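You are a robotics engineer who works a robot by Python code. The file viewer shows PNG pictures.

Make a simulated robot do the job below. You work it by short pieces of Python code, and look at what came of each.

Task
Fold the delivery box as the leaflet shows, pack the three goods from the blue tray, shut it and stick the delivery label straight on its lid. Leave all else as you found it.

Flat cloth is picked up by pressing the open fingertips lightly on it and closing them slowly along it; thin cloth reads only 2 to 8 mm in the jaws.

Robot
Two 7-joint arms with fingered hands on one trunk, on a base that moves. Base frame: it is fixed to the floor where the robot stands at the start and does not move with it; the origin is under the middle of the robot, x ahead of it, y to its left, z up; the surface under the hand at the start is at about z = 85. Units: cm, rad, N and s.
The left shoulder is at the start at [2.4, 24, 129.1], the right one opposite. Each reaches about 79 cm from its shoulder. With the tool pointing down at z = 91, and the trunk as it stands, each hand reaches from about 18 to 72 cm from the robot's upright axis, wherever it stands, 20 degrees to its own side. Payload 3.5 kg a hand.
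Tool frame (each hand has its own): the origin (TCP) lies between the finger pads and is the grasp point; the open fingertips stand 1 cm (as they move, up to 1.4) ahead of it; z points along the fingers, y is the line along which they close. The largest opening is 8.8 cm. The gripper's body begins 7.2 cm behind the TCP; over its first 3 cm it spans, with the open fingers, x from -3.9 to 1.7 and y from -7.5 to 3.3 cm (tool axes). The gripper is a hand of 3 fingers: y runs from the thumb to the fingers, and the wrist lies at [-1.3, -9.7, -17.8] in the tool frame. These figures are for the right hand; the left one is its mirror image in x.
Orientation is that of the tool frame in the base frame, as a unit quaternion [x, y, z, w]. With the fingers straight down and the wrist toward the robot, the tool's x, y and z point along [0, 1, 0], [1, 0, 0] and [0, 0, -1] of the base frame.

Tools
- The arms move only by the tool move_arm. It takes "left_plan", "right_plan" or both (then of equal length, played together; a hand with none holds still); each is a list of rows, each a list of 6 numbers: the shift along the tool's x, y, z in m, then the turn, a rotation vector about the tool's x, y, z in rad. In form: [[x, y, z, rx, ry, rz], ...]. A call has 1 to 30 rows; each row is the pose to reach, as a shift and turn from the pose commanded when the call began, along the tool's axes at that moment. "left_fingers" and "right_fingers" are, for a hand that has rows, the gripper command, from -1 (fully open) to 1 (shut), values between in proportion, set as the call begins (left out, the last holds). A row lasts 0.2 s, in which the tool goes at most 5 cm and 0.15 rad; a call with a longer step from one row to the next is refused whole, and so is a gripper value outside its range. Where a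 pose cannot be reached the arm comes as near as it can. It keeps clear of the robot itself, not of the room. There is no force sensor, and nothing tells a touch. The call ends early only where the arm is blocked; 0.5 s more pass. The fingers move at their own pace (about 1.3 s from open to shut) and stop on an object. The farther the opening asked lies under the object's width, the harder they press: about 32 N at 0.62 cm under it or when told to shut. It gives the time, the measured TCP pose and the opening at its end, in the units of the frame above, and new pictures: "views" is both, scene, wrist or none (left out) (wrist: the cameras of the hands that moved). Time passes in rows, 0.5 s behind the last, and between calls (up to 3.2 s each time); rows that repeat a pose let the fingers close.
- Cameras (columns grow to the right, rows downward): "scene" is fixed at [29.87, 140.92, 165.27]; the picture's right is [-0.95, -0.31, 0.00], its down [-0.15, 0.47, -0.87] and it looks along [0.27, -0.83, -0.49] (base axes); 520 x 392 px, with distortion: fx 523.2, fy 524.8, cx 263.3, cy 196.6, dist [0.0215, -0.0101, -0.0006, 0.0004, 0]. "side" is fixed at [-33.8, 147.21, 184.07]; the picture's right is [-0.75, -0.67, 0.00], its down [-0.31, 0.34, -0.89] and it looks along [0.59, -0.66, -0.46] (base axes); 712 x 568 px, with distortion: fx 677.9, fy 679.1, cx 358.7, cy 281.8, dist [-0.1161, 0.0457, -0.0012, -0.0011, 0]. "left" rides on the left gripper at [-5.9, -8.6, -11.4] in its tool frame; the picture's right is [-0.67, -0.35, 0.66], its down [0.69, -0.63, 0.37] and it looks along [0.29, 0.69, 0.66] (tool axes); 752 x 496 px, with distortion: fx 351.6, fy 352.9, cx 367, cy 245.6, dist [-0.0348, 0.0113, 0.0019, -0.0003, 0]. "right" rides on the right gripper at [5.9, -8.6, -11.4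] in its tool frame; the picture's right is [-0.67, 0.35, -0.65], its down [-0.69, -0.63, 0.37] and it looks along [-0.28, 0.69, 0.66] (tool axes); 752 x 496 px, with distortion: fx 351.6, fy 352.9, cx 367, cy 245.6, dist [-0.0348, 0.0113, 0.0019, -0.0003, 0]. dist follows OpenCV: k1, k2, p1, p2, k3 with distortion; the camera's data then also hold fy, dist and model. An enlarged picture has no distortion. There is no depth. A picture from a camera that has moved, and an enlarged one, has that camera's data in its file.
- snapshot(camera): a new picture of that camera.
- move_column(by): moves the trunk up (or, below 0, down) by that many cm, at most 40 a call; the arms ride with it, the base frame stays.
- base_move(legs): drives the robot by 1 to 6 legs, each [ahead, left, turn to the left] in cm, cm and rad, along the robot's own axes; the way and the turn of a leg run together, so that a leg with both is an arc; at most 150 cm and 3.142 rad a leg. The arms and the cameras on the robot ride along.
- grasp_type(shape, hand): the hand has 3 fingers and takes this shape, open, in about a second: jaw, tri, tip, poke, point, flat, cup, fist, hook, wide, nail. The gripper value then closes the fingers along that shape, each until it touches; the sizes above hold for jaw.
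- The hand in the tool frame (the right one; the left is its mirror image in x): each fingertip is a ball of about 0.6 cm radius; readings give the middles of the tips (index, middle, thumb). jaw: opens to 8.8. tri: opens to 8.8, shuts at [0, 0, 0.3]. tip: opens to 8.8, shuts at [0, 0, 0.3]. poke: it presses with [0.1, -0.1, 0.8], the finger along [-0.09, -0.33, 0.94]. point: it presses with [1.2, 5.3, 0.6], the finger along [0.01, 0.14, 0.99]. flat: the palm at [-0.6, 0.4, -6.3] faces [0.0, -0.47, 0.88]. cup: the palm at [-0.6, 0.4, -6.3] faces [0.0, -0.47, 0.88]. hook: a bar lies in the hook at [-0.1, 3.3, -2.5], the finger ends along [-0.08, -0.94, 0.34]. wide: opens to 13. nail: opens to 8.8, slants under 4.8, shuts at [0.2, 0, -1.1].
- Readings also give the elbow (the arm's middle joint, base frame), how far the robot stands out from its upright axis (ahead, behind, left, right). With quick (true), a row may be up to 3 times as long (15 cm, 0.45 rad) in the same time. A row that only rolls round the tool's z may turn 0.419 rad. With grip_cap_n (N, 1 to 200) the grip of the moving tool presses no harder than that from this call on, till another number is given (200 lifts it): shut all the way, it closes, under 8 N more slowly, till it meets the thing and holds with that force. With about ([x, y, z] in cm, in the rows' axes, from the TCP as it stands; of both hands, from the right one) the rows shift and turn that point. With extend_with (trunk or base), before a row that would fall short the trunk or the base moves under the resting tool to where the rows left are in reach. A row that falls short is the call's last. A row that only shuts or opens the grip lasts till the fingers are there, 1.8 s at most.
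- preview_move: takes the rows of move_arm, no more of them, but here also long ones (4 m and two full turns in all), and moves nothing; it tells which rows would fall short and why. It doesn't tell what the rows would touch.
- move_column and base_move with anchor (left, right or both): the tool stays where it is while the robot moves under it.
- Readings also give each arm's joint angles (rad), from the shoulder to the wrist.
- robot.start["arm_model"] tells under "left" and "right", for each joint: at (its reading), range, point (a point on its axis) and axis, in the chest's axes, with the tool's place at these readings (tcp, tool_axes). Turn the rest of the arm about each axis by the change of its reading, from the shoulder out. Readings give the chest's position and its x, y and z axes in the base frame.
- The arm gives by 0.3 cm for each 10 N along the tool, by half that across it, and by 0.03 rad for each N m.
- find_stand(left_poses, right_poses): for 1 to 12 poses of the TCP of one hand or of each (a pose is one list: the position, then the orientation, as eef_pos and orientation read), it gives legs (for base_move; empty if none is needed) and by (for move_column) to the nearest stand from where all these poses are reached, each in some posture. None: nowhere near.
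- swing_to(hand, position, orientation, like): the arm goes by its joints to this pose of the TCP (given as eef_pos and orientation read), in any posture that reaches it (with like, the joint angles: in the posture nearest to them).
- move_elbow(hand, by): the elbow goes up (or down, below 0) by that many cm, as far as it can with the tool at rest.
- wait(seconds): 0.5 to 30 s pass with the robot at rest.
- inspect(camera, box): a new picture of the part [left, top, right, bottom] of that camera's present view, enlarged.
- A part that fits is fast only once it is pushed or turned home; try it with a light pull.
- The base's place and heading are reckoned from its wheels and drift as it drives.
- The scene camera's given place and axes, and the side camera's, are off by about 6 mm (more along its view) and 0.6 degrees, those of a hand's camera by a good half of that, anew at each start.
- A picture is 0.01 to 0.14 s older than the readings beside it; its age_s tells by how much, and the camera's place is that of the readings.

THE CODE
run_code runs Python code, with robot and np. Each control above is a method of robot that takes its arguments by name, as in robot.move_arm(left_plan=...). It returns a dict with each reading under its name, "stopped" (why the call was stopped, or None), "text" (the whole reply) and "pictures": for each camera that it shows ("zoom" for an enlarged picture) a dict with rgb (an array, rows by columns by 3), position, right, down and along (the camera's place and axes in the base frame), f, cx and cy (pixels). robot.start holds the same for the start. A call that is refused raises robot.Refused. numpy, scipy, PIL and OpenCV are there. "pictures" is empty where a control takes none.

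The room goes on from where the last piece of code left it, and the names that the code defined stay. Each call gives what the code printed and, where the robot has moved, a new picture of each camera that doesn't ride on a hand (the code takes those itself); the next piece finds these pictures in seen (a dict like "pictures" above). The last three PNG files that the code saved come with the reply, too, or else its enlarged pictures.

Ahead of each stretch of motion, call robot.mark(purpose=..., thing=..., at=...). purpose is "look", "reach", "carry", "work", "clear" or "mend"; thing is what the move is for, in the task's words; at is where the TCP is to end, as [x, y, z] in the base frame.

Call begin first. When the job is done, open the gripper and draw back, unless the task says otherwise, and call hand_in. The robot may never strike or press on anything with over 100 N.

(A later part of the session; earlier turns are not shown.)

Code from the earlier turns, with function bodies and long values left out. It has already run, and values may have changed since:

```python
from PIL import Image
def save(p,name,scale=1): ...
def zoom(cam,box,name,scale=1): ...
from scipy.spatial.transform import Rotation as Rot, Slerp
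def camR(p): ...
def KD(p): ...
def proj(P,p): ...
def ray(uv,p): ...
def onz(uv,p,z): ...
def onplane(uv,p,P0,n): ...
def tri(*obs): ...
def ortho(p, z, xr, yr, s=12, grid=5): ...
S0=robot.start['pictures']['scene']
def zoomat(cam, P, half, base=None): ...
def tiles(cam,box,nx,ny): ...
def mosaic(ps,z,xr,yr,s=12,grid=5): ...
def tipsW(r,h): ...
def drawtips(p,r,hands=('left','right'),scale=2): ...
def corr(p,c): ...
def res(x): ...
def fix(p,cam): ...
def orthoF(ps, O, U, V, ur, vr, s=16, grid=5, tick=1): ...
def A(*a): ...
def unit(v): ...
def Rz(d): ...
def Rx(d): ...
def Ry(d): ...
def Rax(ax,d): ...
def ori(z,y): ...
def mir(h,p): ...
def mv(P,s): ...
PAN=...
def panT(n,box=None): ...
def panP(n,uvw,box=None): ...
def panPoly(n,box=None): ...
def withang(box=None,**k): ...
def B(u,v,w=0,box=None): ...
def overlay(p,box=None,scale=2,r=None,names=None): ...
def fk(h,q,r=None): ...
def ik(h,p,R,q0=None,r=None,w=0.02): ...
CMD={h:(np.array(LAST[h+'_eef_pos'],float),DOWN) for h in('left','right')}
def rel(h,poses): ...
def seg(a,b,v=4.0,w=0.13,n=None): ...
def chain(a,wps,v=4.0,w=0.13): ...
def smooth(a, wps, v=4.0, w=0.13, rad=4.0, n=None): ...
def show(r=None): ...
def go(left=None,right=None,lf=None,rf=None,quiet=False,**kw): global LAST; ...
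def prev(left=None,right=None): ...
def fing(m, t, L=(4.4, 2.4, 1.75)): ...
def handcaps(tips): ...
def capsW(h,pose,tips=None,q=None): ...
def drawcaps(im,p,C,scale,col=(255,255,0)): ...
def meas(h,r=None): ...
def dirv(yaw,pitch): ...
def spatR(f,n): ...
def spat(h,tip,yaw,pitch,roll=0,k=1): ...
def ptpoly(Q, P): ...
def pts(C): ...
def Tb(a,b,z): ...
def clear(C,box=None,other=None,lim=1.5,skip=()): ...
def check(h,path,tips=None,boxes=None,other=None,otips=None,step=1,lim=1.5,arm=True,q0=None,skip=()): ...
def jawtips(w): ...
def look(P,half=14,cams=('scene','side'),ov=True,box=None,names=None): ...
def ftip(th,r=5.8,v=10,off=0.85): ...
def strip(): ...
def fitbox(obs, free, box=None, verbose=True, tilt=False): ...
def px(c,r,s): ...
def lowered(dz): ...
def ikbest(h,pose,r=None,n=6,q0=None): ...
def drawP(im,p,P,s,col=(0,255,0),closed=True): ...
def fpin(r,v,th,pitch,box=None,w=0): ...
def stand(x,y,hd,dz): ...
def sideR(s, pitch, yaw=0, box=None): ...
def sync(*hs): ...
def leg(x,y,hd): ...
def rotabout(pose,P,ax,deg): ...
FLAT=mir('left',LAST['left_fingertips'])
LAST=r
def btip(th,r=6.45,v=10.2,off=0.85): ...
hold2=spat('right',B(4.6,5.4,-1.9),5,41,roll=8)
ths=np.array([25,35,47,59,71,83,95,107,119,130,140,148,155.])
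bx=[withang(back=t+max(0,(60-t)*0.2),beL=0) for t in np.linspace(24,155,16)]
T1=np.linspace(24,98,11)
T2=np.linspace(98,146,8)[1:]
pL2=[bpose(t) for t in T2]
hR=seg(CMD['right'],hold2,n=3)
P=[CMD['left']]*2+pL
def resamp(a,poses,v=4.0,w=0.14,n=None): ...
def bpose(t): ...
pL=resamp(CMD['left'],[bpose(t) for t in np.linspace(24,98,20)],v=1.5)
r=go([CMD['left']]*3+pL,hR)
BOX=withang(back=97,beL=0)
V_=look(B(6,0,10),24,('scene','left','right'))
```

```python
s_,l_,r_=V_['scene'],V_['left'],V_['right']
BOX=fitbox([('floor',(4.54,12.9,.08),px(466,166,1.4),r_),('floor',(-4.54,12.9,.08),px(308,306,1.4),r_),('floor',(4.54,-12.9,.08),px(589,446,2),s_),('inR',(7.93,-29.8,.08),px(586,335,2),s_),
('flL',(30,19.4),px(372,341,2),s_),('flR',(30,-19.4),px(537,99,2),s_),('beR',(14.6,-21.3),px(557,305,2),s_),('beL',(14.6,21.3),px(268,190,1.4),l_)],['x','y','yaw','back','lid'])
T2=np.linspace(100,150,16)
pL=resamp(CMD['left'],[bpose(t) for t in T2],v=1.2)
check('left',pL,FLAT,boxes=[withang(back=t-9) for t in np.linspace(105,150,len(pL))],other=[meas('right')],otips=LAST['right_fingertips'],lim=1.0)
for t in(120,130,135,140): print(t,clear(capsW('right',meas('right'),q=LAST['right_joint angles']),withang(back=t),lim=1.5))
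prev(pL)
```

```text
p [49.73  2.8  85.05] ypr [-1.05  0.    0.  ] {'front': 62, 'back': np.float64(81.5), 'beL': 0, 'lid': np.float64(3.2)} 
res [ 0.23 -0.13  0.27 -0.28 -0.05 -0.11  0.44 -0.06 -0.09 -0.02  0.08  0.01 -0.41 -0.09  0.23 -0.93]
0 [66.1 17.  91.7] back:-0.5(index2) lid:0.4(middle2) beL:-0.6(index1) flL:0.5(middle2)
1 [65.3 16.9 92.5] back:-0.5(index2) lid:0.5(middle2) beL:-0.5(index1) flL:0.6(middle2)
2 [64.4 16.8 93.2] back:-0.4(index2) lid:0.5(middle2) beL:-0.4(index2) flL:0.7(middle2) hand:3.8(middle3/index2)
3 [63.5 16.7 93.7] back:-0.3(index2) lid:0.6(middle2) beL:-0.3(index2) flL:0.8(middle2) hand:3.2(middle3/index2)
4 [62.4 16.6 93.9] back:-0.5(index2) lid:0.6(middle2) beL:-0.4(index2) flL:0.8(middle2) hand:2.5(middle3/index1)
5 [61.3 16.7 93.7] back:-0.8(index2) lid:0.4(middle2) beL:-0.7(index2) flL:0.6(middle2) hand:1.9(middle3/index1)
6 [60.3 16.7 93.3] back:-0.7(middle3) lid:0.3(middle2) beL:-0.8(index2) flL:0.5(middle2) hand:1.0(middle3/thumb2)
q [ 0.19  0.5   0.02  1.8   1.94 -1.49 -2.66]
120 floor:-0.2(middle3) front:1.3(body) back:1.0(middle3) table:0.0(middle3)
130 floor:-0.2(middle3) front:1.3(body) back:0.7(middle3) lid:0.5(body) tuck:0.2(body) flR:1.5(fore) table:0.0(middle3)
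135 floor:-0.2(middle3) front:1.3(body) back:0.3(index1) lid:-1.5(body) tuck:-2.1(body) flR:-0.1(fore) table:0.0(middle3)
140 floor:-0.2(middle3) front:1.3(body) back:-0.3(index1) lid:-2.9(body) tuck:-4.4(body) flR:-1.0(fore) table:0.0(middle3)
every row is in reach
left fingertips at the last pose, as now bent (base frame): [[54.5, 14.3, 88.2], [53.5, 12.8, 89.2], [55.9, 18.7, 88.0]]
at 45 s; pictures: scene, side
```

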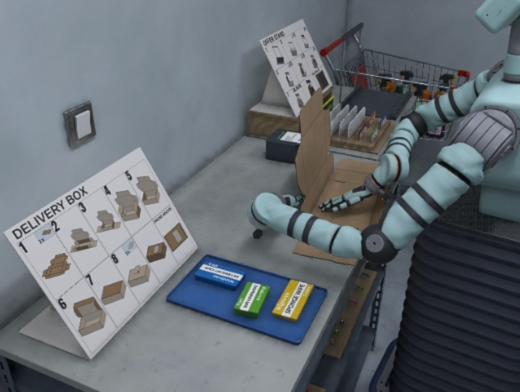

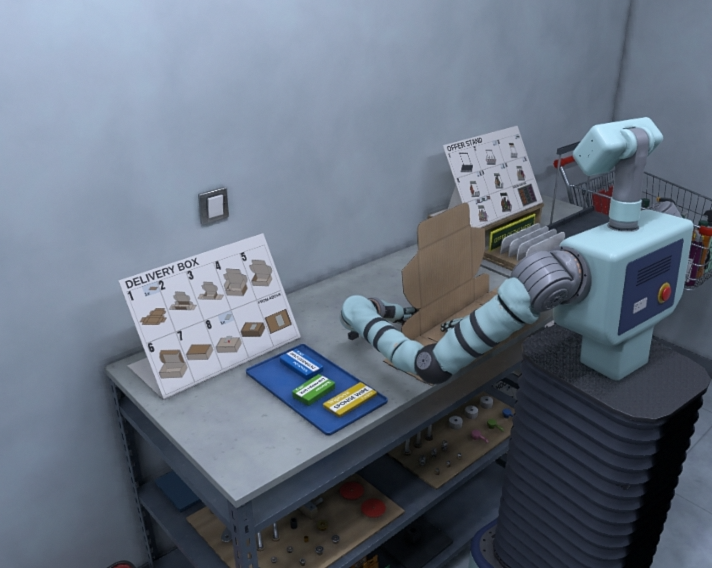

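```python
robot.mark(purpose='work',thing='back wall of the delivery box: fold it past upright',at=[float(v) for v in pL[-1][0]])
r=go(pL); print(tipsW(r,'right'),tipsW(r,'left'))
BOX=withang(back=138,lid=-8)
V_=look(B(0,0,10),22,('scene','left','right'))
```

```text
left [60.28 16.92 93.82] err [0.01 0.25 0.54] rot [-0.6  -0.13  0.05] w 0.0 elb [27.24, 42.79, 94.78] q [ 0.19  0.52  0.03  1.81  1.96 -1.49 -2.65] 
   tips [[-0.8, 7.6, -1.45], [1.11, 8.51, -1.42], [-3.44, 4.79, -3.92]]
right [46.81  9.48 83.42] err [0.61 0.04 1.23] rot [-0.29 -4.95 -0.34] w 8.06 elb [33.74, -21.97, 103.4] q [ 1.02  0.23 -1.45  1.79  0.79 -1.76  2.18] 
   tips [[0.93, 7.97, -2.01], [-0.94, 9.23, -2.0], [3.34, 4.67, -3.85]]
t 47.2 stopped None chest [9.13, 7.43, 120.89] base [9.59, 7.04, -0.204]
[[54.73 10.17 85.7 ]
 [55.99  8.31 85.54]
 [51.39 12.4  87.7 ]] [[54.83 14.35 88.9 ]
 [53.53 13.04 89.94]
 [55.98 18.76 88.51]]
at 47 s; pictures: scene, side, z1.png, z2.png, z3.png
```

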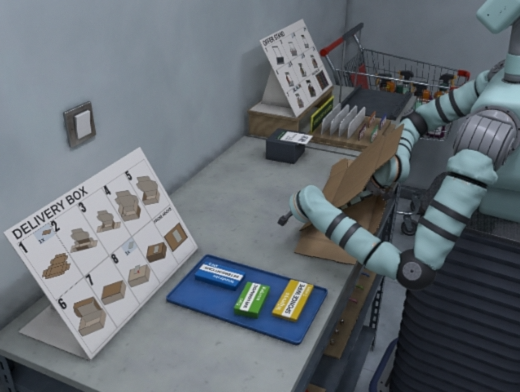

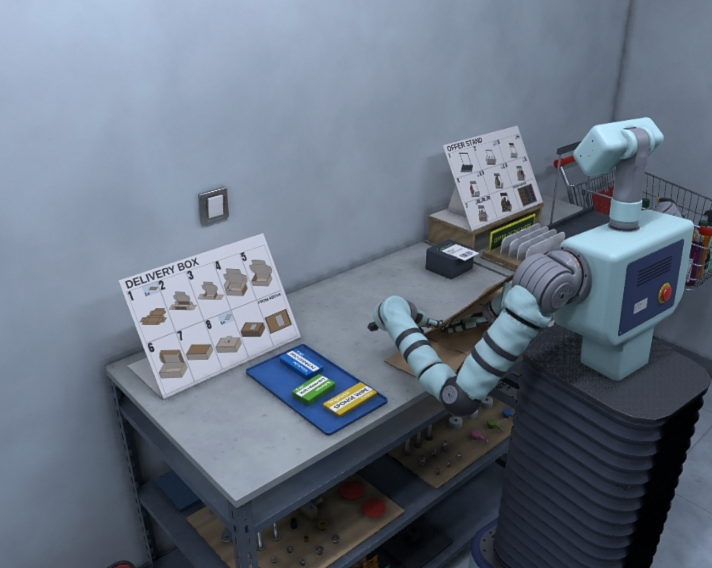

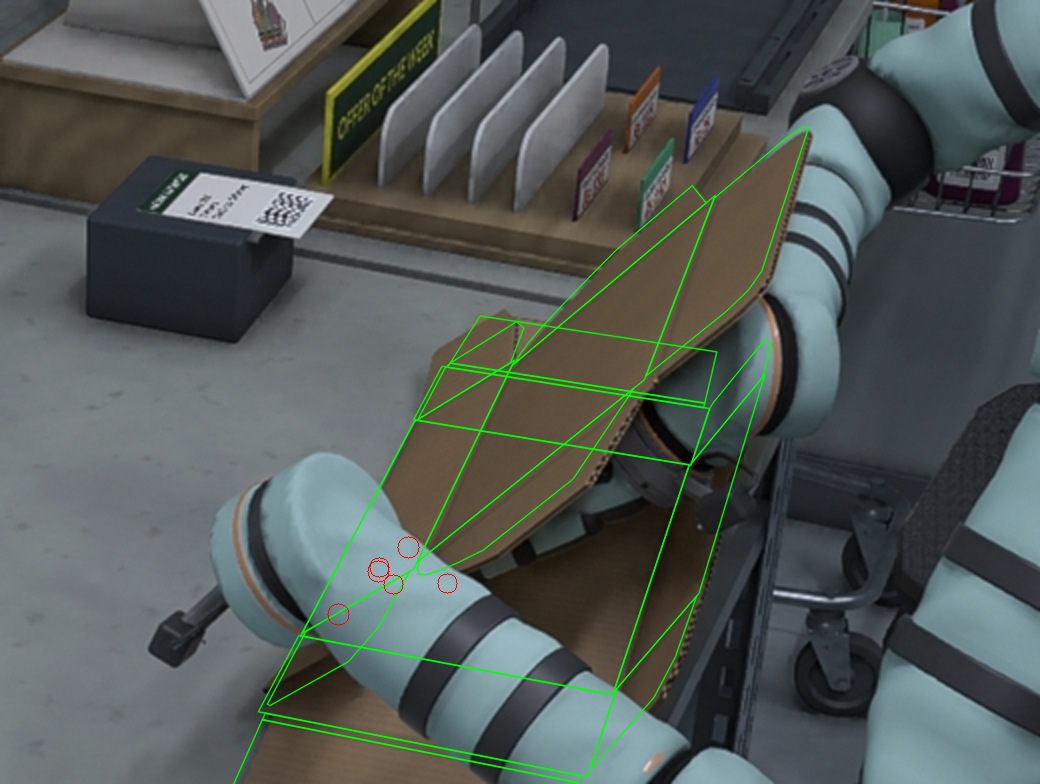

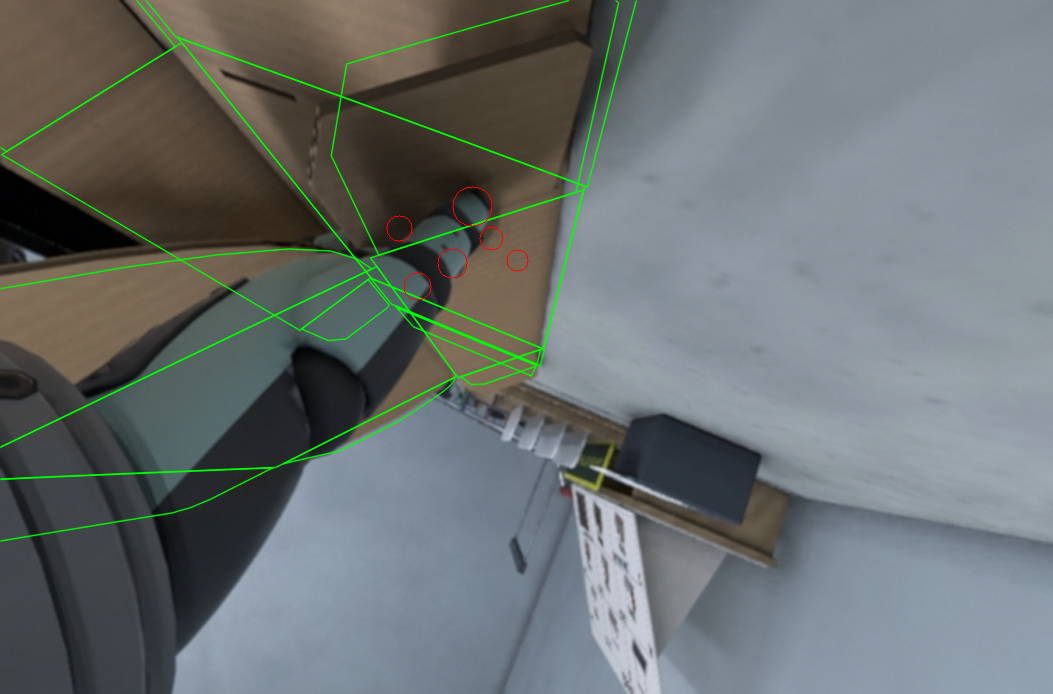

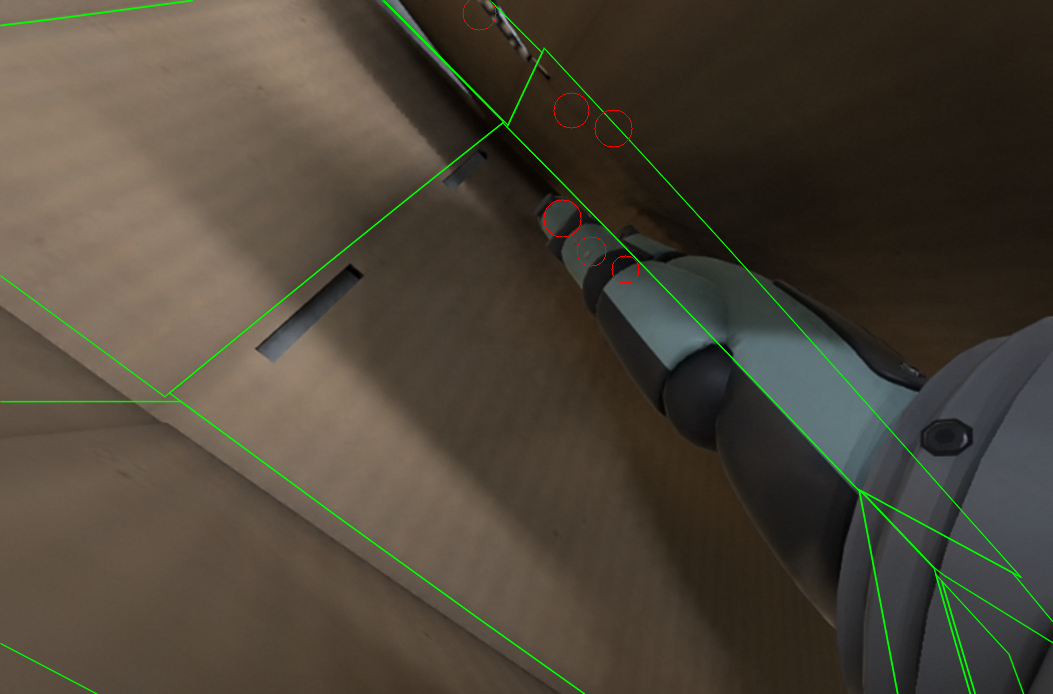

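```python
def tipof(h,pose,k=1): return pose[0]+pose[1].apply(mir(h,FLAT[k]))
def inB(P,box=None): b=box or BOX; return b['R'].inv().apply(np.array(P)-b['p'])
print(inB(tipsW(LAST,'left')),inB(tipsW(LAST,'right')),inB(tipof('left',CMD['left'])))
L1=spat('left',B(3.3,9.6,3.0),-96,36,roll=108)
R1=spat('right',B(5.2,5.2,1.0),5,34,roll=8)
pL=seg(CMD['left'],L1,n=2); pR=[CMD['right']]+seg(CMD['right'],R1,n=3)
print(clear(capsW('left',L1,FLAT),withang(back=145),capsW('right',R1,FLAT)), '|', clear(capsW('right',R1,FLAT),withang(back=140)))
robot.mark(purpose='work',thing='back wall of the delivery box: press the fold flat',at=[float(v) for v in L1[0]])
r=go(pL,pR); print(inB(tipsW(r,'left')),inB(tipsW(r,'right')))
V_=look(B(0,0,10),22,('scene','left','right'))
```

```text
[[ 4.89 11.64  3.85]
 [ 3.61 10.31  4.89]
 [ 5.95 16.07  3.46]] [[4.87 7.46 0.65]
 [6.16 5.62 0.49]
 [1.49 9.63 2.65]] [ 3.39 10.2   3.96]
back:-0.7(middle3) lid:0.5(middle2) beL:-0.8(index2) flL:0.8(middle2) hand:1.1(middle3/thumb2) | floor:0.3(middle3) front:1.0(body) back:-0.2(index1) lid:-0.2(index1) tuck:0.0(body) table:0.5(middle3)
left [60.43 15.78 93.45] err [0.24 0.05 0.88] rot [-1.51  0.85  0.48] w 8.04 elb [28.12, 43.11, 95.46] q [ 0.21  0.54 -0.03  1.86  1.84 -1.47 -2.52] 
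   tips [[-0.66, 8.02, -2.2], [1.37, 8.88, -1.48], [-3.44, 4.79, -3.92]]
right [46.49  8.89 84.26] err [ 0.16 -0.03  0.23] rot [-0.39 -1.57 -0.01] w 8.06 elb [33.54, -22.82, 103.39] q [ 1.01  0.26 -1.47  1.86  0.73 -1.78  2.22] 
   tips [[1.04, 7.53, -1.56], [-0.92, 8.06, -0.79], [3.34, 4.67, -3.85]]
t 48.5 stopped None chest [9.27, 7.39, 121.03] base [9.58, 7.02, -0.204]
[[ 4.1  11.05  3.44]
 [ 3.37  9.08  4.41]
 [ 5.88 15.29  3.43]] [[3.99 7.05 1.52]
 [4.64 5.19 0.59]
 [0.88 9.02 3.79]]
at 49 s; pictures: scene, side, z1.png, z2.png, z3.png
```

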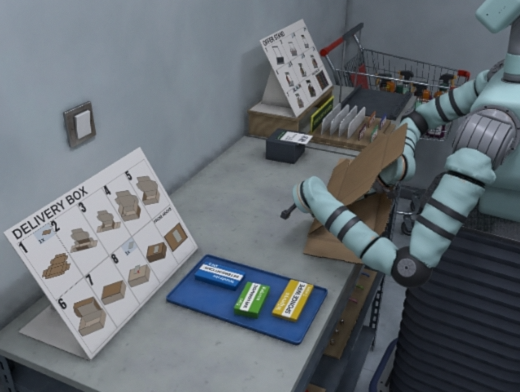

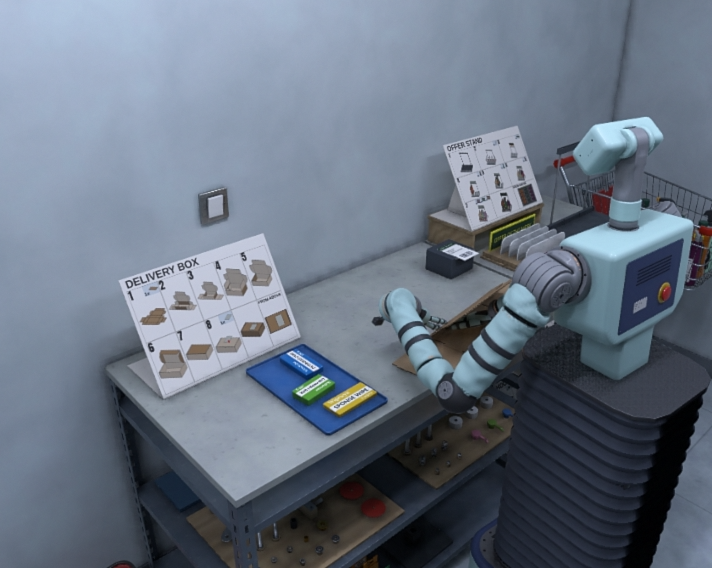

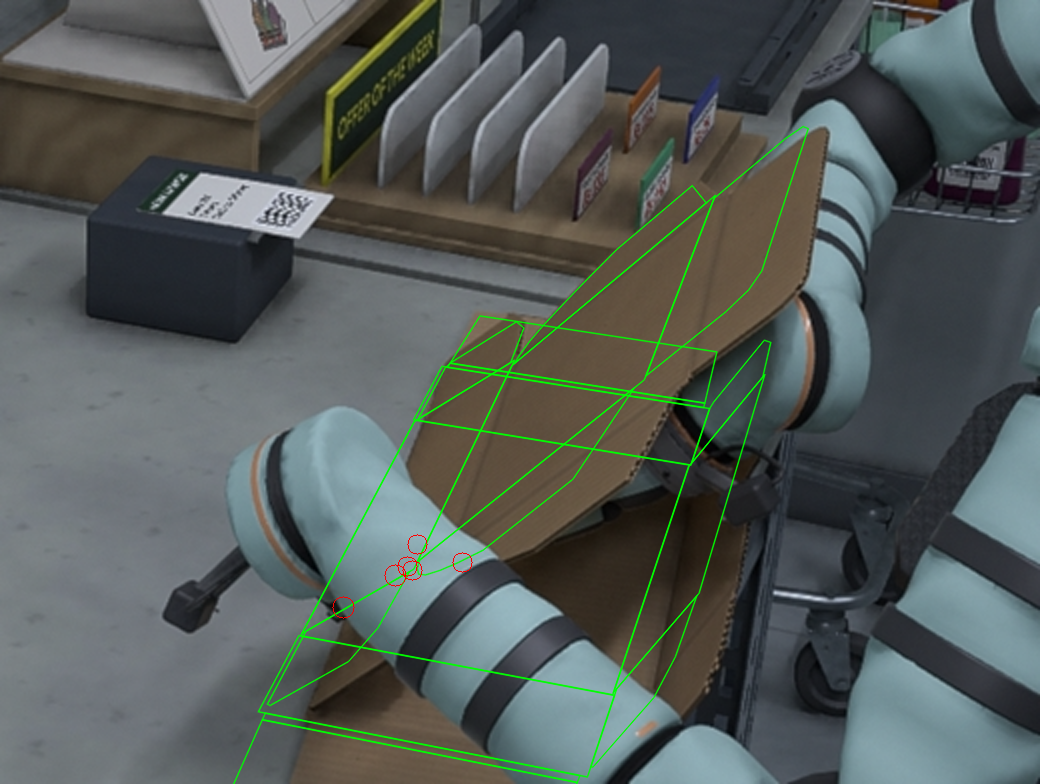

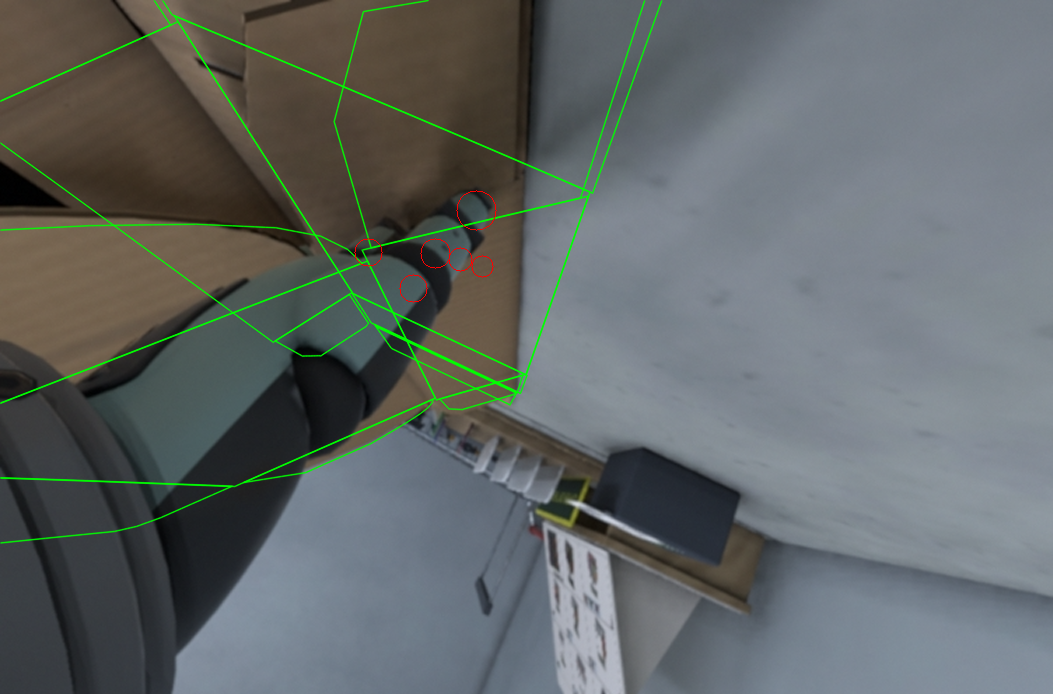

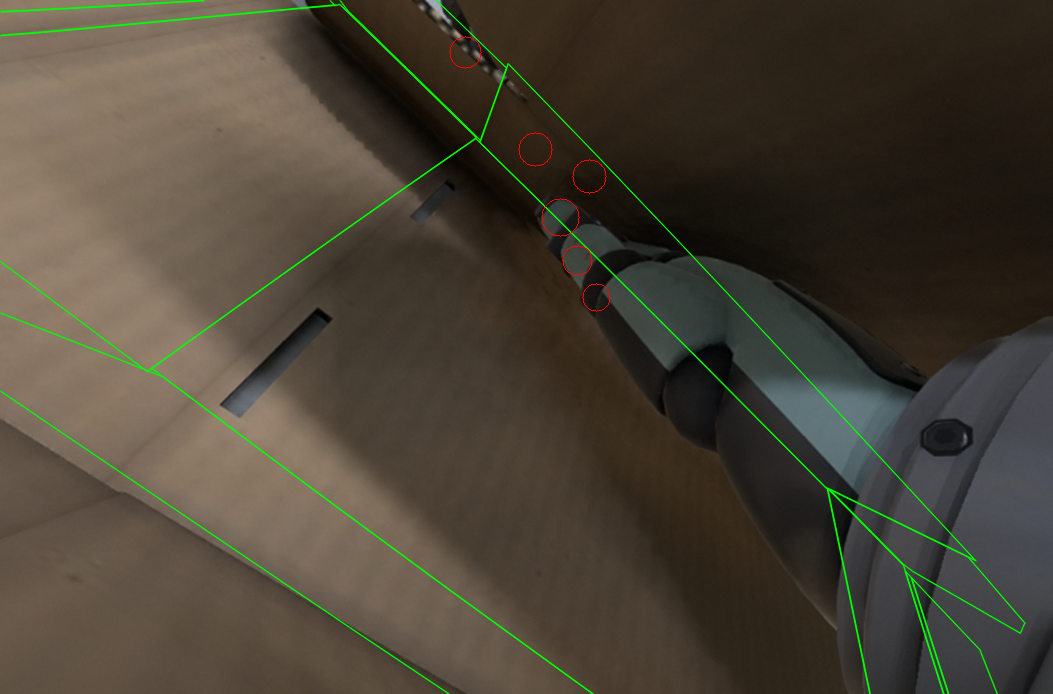

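```python
s_,l_,r_=V_['scene'],V_['left'],V_['right']
BOX=fitbox([('floor',(4.54,12.9,.08),px(432,201,1.4),r_),('floor',(-4.54,12.9,.08),px(277,363,1.4),r_),('inR',(7.93,-29.8,.08),px(478,313,2),s_),('outL',(8.65,21.45),px(310,709,2),s_),
('beL',(14.6,21.3),px(245,18,1.4),l_),('flL',(30,19.4),px(671,406,2),s_)],['x','y','yaw','back','lid','beL'])
print(inB(tipsW(LAST,'left')),inB(tipsW(LAST,'right')))
Image.fromarray(overlay(s_,BOX,2,LAST)).save('z1.png')
def bpose(t): return spat('left',btip(t),np.interp(t,[20,55,75,92,120,150],[-99,-100,-104,-107,-103,-96]),np.interp(t,[20,55,92,120,150],[14,13.5,14,20,30]),roll=np.interp(t,[15,60,90,125,150],[0,60,80,106,110]))
hold3=(hold2[0]+A(-1.0,-0.2,0.5),hold2[1])
pR=seg(CMD['right'],hold3,n=2)
pL=resamp(CMD['left'],[bpose(t) for t in np.linspace(145,58,20)],v=1.6)
check('left',pL,FLAT,lim=1.0,step=2,skip=['back','lid','beL','flL','tuck']); prev([CMD['left']]+pL,pR)
```

```text
p [47.77  1.55 85.05] ypr [3.43 0.   0.  ] {'front': 62, 'back': np.float64(129.0), 'beL': np.float64(0.4), 'lid': np.float64(-0.0)} 
res [ 0.16  0.65  0.14  0.87 -0.12 -0.19  0.97  0.46 -0.33  0.14 -2.05  2.25]
[[ 6.99 11.83  3.44]
 [ 6.1   9.92  4.41]
 [ 9.09 15.91  3.43]] [[ 6.56  7.84  1.52]
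 [ 7.06  5.94  0.59]
 [ 3.61 10.05  3.79]]
0 [58.8 15.7 93.2] 
2 [60.  15.8 94. ] 
4 [62.7 16.2 92.7] 
6 [64.7 16.7 90.7] 
8 [66.  17.8 88.5] 
9 [66.1 18.3 87.3] 
q [ 0.46  0.6  -0.16  1.26  2.24 -1.49 -2.07]
every row is in reach
left fingertips at the last pose, as now bent (base frame): [[59.2, 14.0, 89.0], [60.1, 12.3, 90.5], [59.0, 18.2, 87.4]]
right fingertips at the last pose, as now bent (base frame): [[53.0, 10.0, 83.9], [53.4, 8.1, 82.9], [50.2, 12.1, 86.7]]
at 49 s; pictures: scene, side, z1.png
```

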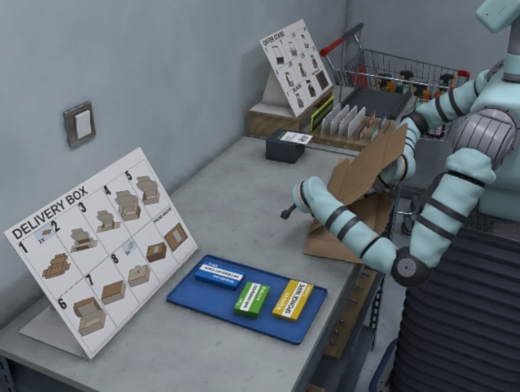

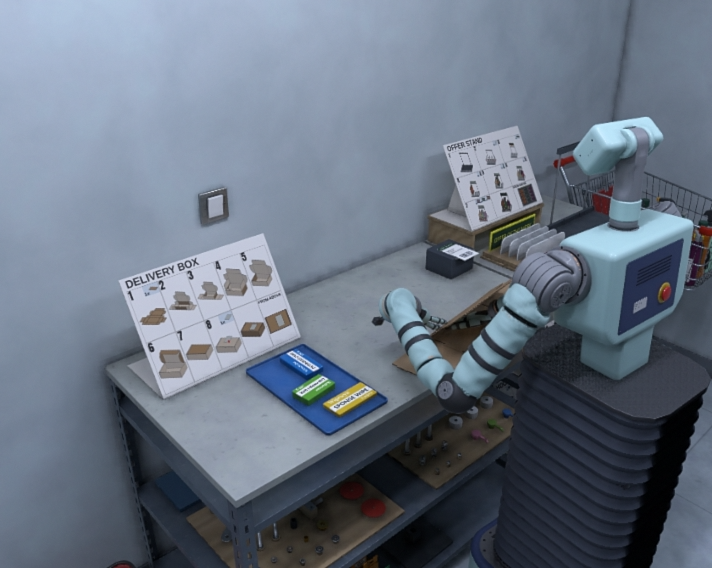

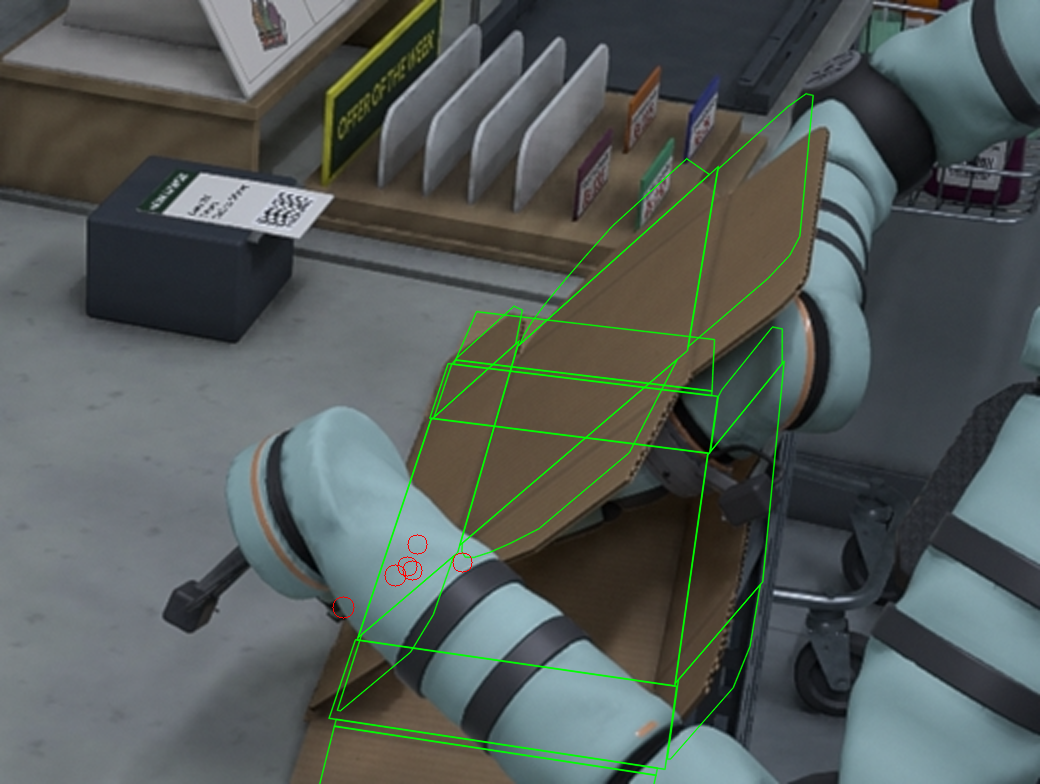

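```python
BOX=fitbox([('floor',(4.54,12.9,.08),px(432,201,1.4),r_),('floor',(-4.54,12.9,.08),px(277,363,1.4),r_),('inR',(7.93,-29.8,.08),px(478,313,2),s_),('outL',(8.65,21.45),px(310,709,2),s_),
('flL',(30,19.4),px(630,481,2),s_),('lid',(33.2,12.45),px(692,378,2),s_)],['x','y','yaw','back','lid'])
print(inB(tipsW(LAST,'left')),inB(tipsW(LAST,'right')))
Image.fromarray(overlay(s_,BOX,2,LAST)).save('z1.png')
pL=resamp(CMD['left'],[bpose(t) for t in np.linspace(145,56,20)],v=1.6)
robot.mark(purpose='clear',thing='back wall of the delivery box: let it spring back',at=[float(v) for v in pL[-1][0]])
r=go(pL,[CMD['right']]+pR)
BOX=withang(back=66,lid=0,beL=12)
V_=look(B(6,0,10),24,('scene','left','side'))
```

```text
p [48.21  2.08 85.05] ypr [2.09 0.   0.  ] {'front': 62, 'back': np.float64(141.5), 'beL': np.float64(0.4), 'lid': np.float64(-12.7)} 
res [ 0.15  0.07  0.09  0.    0.05 -0.03 -0.05  0.47  0.02 -0.02 -0.02  0.02]
[[ 6.24 11.48  3.44]
 [ 5.4   9.55  4.41]
 [ 8.25 15.61  3.43]] [[5.91 7.48 1.52]
 [6.46 5.6  0.59]
 [2.91 9.62 3.79]]
left [66.82 18.85 86.98] err [0.05 0.22 0.08] rot [-0.14 -0.1  -0.06] w 0.01 elb [35.93, 42.23, 99.44] q [ 0.49  0.63 -0.19  1.21  2.28 -1.49 -2.05] 
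   tips [[-1.0, 8.2, -2.16], [0.89, 8.92, -1.72], [-3.44, 4.79, -3.92]]
right [45.32  9.17 83.81] err [ 0.12 -0.07  1.12] rot [-0.21 -4.21 -0.46] w 0.0 elb [33.48, -22.55, 103.38] q [ 1.    0.25 -1.45  1.84  0.81 -1.8   2.21] 
   tips [[0.92, 7.94, -1.73], [-0.95, 9.03, -1.81], [3.34, 4.67, -3.85]]
t 51.8 stopped None chest [8.94, 7.25, 121.09] base [9.58, 7.03, -0.204]
at 52 s; pictures: scene, side, z1.png, z2.png, z3.png
```

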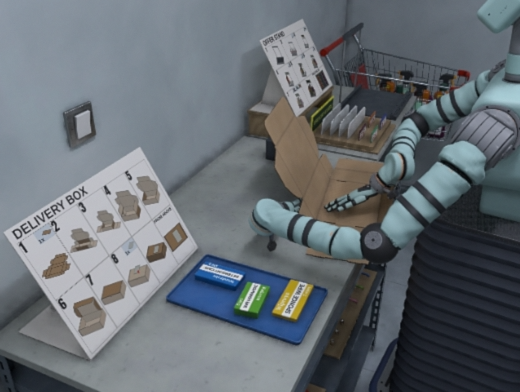

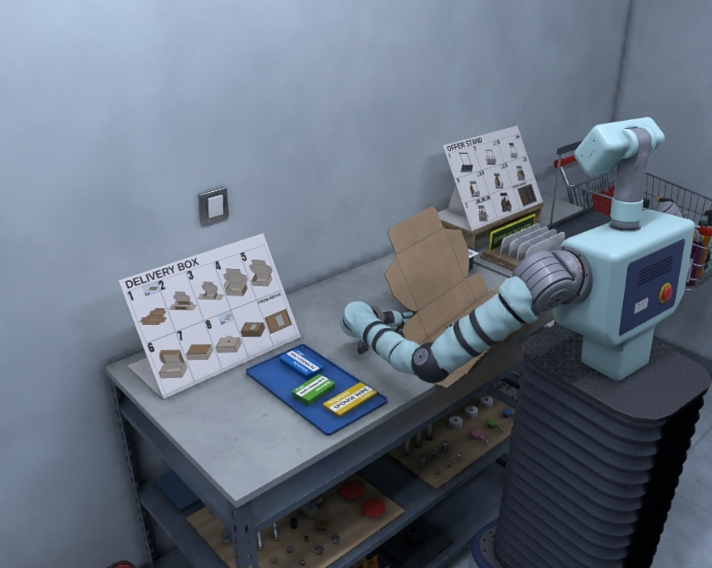

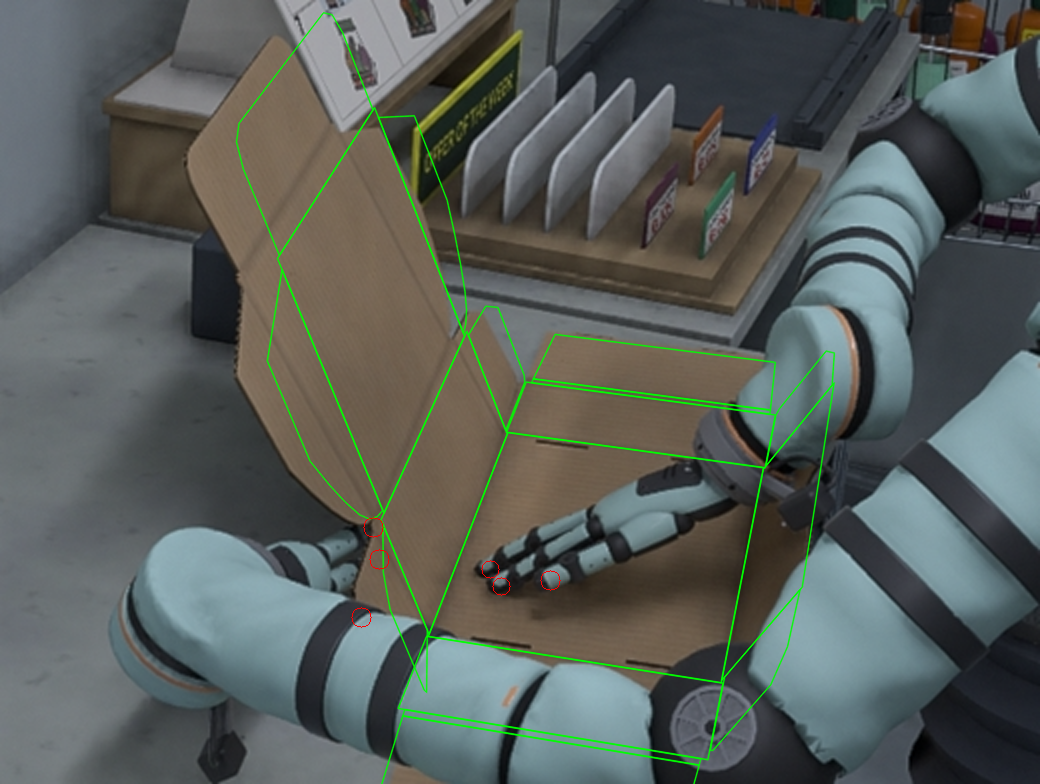

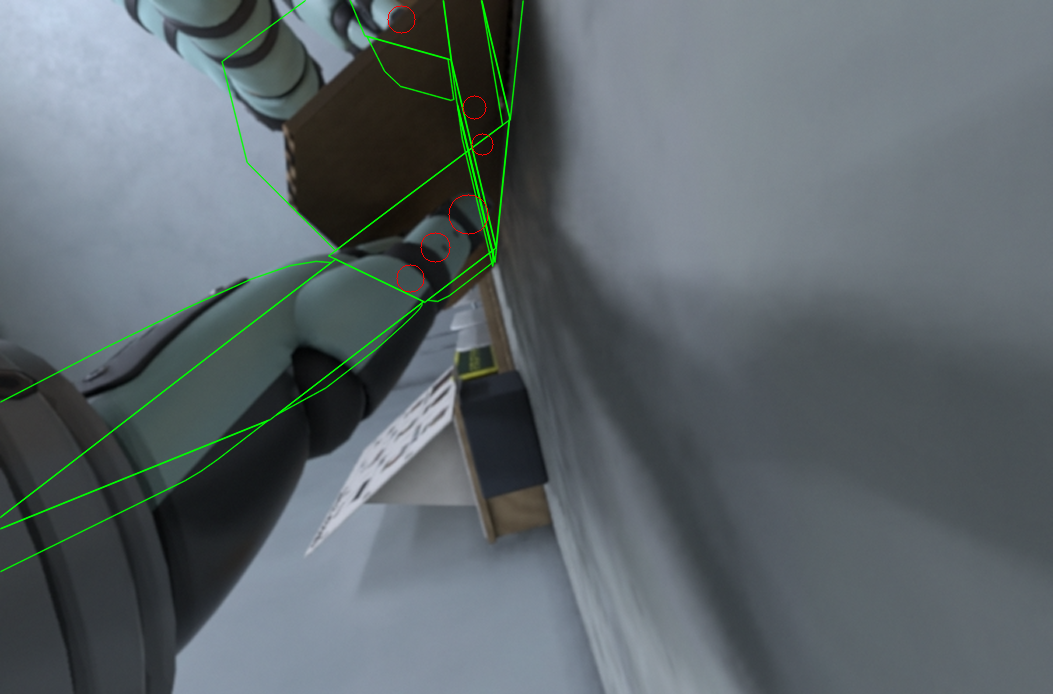

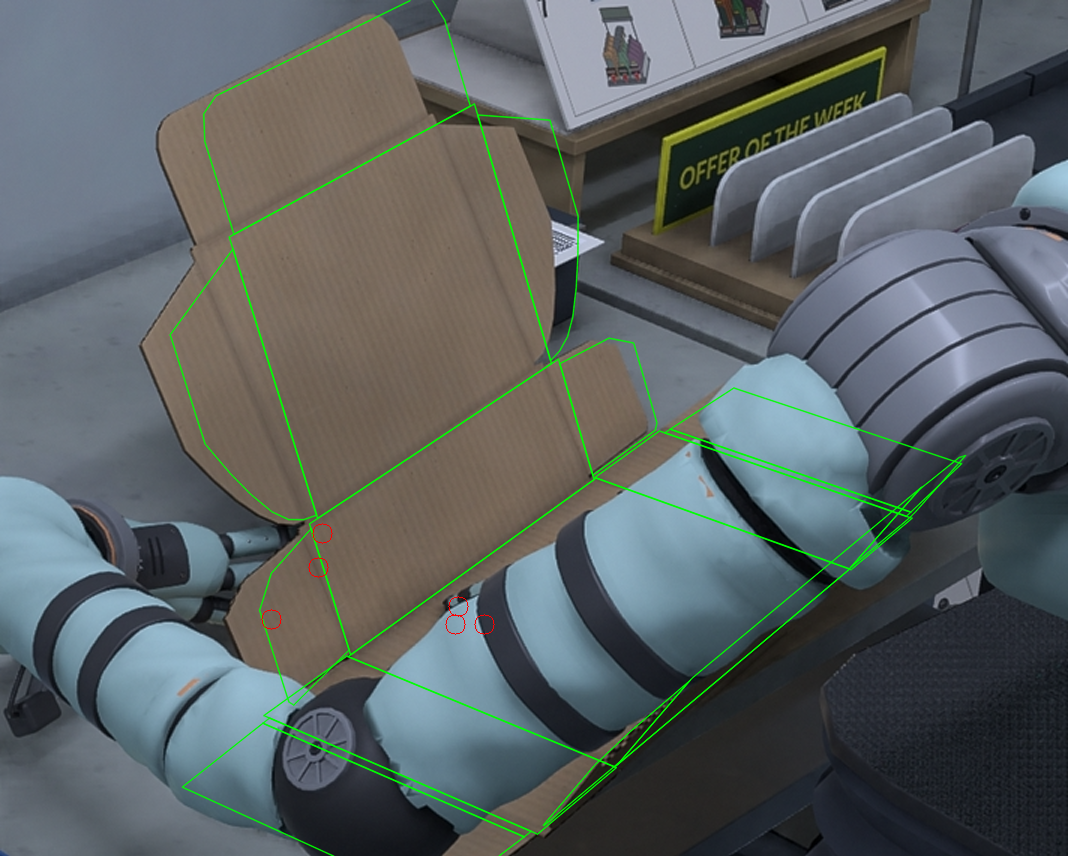

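```python
s_,l_,d_=V_['scene'],V_['left'],V_['side']
BOX=fitbox([('floor',(4.54,12.9,.08),px(501,642,2),s_),('floor',(4.54,-12.9,.08),px(562,444,2),s_),('inR',(7.93,-29.8,.08),px(556,332,2),s_),('floor',(8.55,13.25),px(349,656,1.5),d_),
('flL',(30,19.4),px(238,373,2),s_),('flL',(30,19.4),px(142,345,1.5),d_),('flR',(30,-19.4),px(514,127,1.5),d_),('flR',(30,-19.4),px(378,128,2),s_),('lid',(33.2,12.45),px(192,250,1.5),d_),('lid',(33.2,-12.45),px(434,115,1.5),d_),
('lid',(16.5,12.45),px(304,523,1.5),d_),('lid',(16.5,-12.45),px(545,360,1.5),d_),('beL',(14.6,21.3),px(226,621,1.5),d_),('beL',(14.6,21.3),px(285,125,1.4),l_),('beR',(14.6,-21.3),px(615,343,1.5),d_),('tuck',(40.6,10),px(174,114,1.5),d_)],['x','y','yaw','back','lid','beL','beR','tuck'])
print(clear(capsW('left',meas('left'))))
Image.fromarray(overlay(d_,BOX,1.5,LAST)).save('z1.png')
T=tipsW(LAST,'left')[1]
p=fix(zoomat('scene',T,4,fix(S0,'scene')),'scene'); save(p,'z2.png',2)
```

```text
p [48.11  2.2  85.05] ypr [2.75 0.   0.  ] {'front': 62, 'back': np.float64(62.1), 'beL': np.float64(-1.6), 'lid': np.float64(-3.5), 'beR': np.float64(-4.3), 'tuck': np.float64(4.2)} 
res [-0.03  0.03  0.13  0.01 -0.37  0.13  0.15  0.09 -0.2   0.19 -0.11 -0.01  0.07  0.07  0.17  0.04  0.03 -0.08  0.06 -0.05  0.37 -0.05 -0.25  0.34  0.07 -0.19
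 -0.01  0.1   0.04  0.18 -0.06 -0.22]
back:-0.0(index2) lid:1.0(middle2) beL:-0.4(index1) flL:1.1(middle2) table:1.0(body)
at 52 s; pictures: z1.png, z2.png
```

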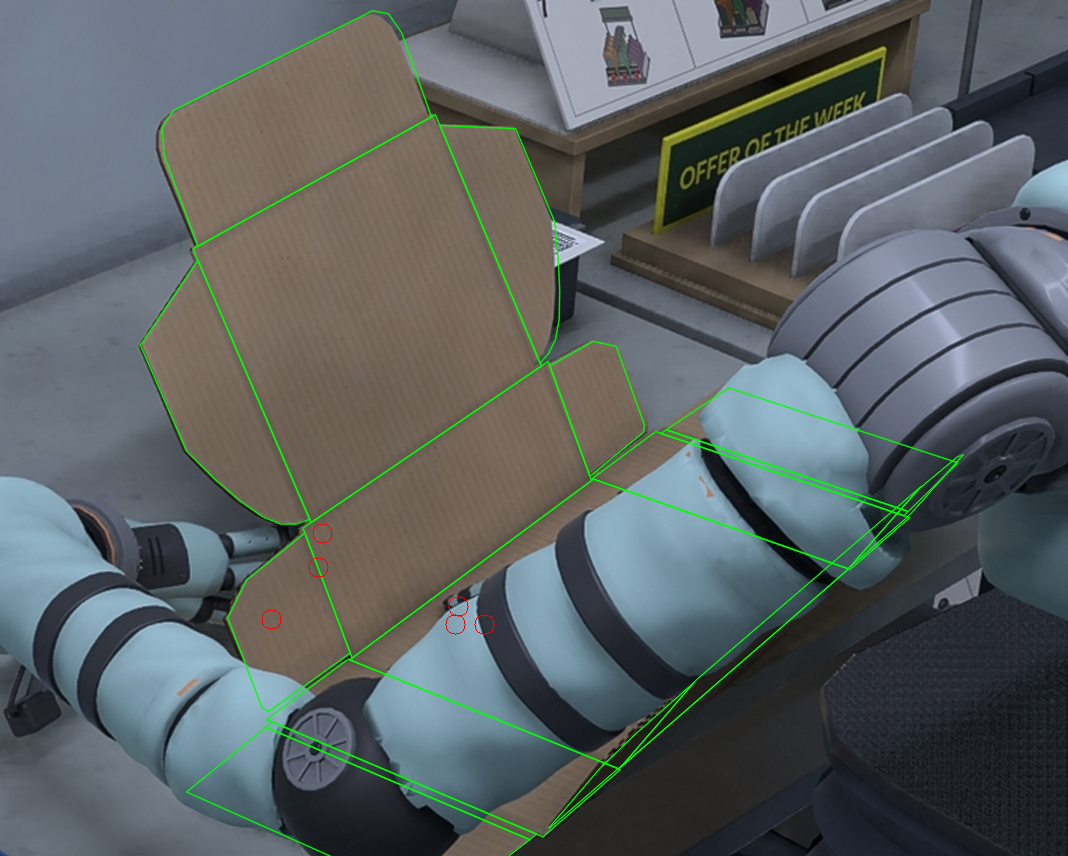

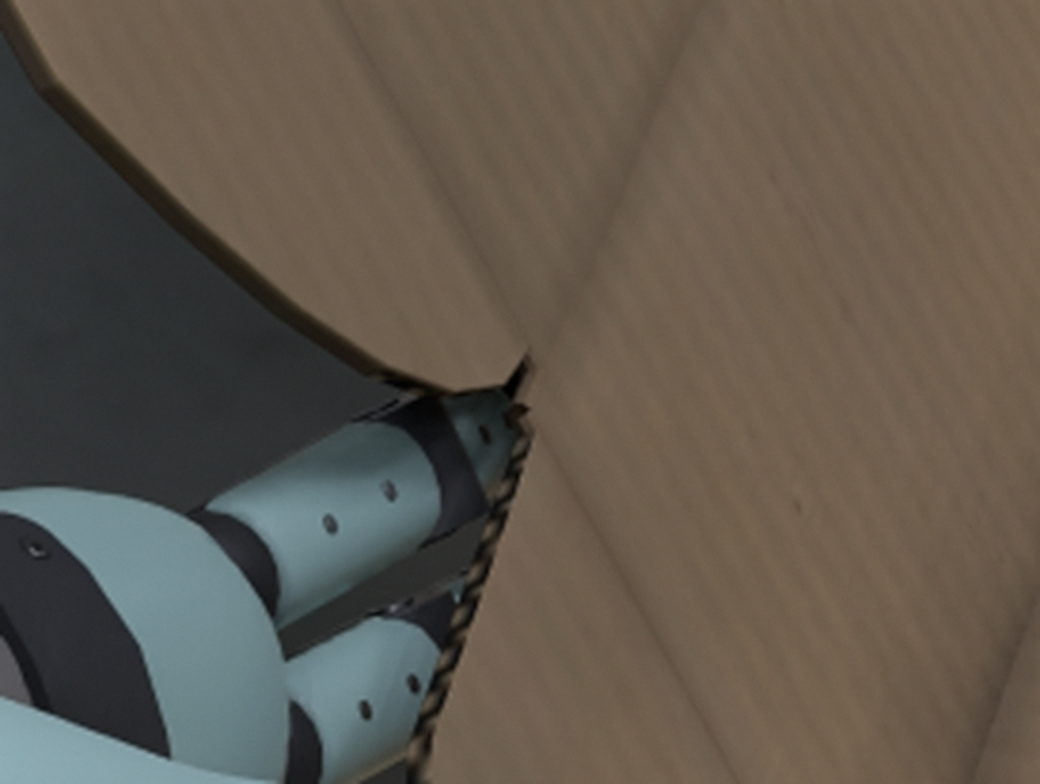

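```python
def holdp(h,u,v,yaw,d,p=35,box=None):
    b=box or BOX; yb=b['R'].as_euler('ZYX',degrees=True)[0]; s=1 if h=='right' else -1
    dd=max(d,0); f=A(np.cos(np.radians(yaw)),np.sin(np.radians(yaw)),0)
    return spat(h,B(u,v,0.55-d,b)-b['R'].apply(f)*0.5*dd,yb+yaw,p+2*dd,roll=8*s)
def earpose(h,ear,phi,gam,tilt,r=5.2,s=6.0,off=0.85,box=None,spin=0):
    b=withang(box,**{ear:phi}); wall='back' if ear[0]=='b' else 'front'; su=1 if wall=='back' else -1; sv=1 if ear[-1]=='L' else -1
    tip=panP(ear,[su*(8.55+r),sv*(13.25+s),-off],b); Rw=panT(wall,b)[1]
    er,ev,en=Rw.apply([su,0,0]),Rw.apply([0,sv,0]),Rw.apply([0,0,1]); g,t=np.radians([gam,tilt])
    a=np.cos(t)*(np.cos(g)*ev+np.sin(g)*en)+np.sin(t)*er
    n=-en*su; R=spatR(-a,Rax(-a,spin).apply(unit(n-a*(n@a))))
    return tip-R.apply(mir(h,FLAT[1])),R
st0=earpose('left','beL',-14,-8,30)
pL=resamp(CMD['left'],[(CMD['left'][0]+B(0.8,4,0.2)-B(0,0,0),CMD['left'][1]),st0],v=2.2,w=0.1)
pR=resamp(CMD['right'],[holdp('right',5.8,5.2,3,-0.8),holdp('right',5.6,3,5,-1.2),holdp('right',5,-3.5,8,-1.2)],v=2.6,w=0.05)+[holdp('right',5,-4.5,8,d) for d in(-0.3,0.8,1.9)]
print(len(pL),len(pR)); check('left',pL,FLAT,boxes=withang(back=56),other=pR,otips=FLAT); check('right',pR,FLAT,step=2); prev(pL,pR)
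robot.mark(purpose='reach',thing='back left ear of the delivery box',at=[float(v) for v in pL[-1][0]])
r=go(pL,pR)
V_=look(B(6,0,10),24,('scene','left','side'))
```

```text
5 9
0 [67.  20.4 87. ] back:0.5(middle2) lid:0.8(middle3) beL:-0.5(index1) flL:0.7(middle2) table:1.1(body)
1 [67.3 22.2 87.1] back:0.8(middle3) lid:1.3(middle3) beL:-0.4(index1) flL:1.1(middle2) table:1.2(body)
2 [67.4 23.8 87. ] beL:-0.2(index1) tray:1.3(body)
3 [67.3 25.3 86.9] beL:0.1(index2) table:1.4(thumb2) tray:1.0(body)
4 [67.3 26.9 86.8] beL:0.6(index2) table:1.2(thumb2)
q [ 0.58  0.75 -0.22  1.    2.4  -1.8  -2.14]
0 [45.1  8.9 83.5] floor:-0.6(middle3) table:-0.6(middle3)
2 [44.8  6.6 84.8] floor:1.0(middle3) table:1.2(middle3)
4 [44.6  1.6 84.9] floor:1.0(middle3) table:1.2(middle3)
6 [44.5 -1.9 84. ] floor:0.1(middle3) front:1.1(body) table:0.3(middle3)
8 [43.5 -2.1 82.4] floor:-0.8(middle2) front:-0.0(body) table:-1.9(middle3)
q [ 0.99  0.66 -1.53  2.08  0.7  -1.46  2.01]
every row is in reach
left fingertips at the last pose, as now bent (base frame): [[59.6, 23.4, 87.6], [60.1, 21.7, 88.7], [60.2, 27.8, 86.9]]
right fingertips at the last pose, as now bent (base frame): [[51.3, -0.6, 84.2], [52.6, -2.4, 84.0], [48.0, 1.2, 86.6]]
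left [67.41 27.13 86.9 ] err [0.13 0.25 0.11] rot [ 0.16 -0.08 -0.07] w 0.01 elb [37.8, 44.64, 103.17] q [ 0.57  0.76 -0.21  1.03  2.4  -1.8  -2.12] 
   tips [[-1.0, 8.2, -2.16], [0.89, 8.92, -1.72], [-3.44, 4.79, -3.92]]
right [43.76 -2.   83.28] err [0.26 0.12 0.87] rot [-0.16 -3.02  0.06] w 8.09 elb [29.83, -34.11, 106.48] q [ 0.97  0.66 -1.52  2.12  0.65 -1.51  2.04] 
   tips [[1.08, 8.12, -2.16], [-0.75, 9.33, -2.2], [3.34, 4.67, -3.85]]
t 54.9 stopped None chest [9.3, 7.23, 121.13] base [9.58, 7.03, -0.204]
at 55 s; pictures: scene, side, z1.png, z2.png, z3.png
```

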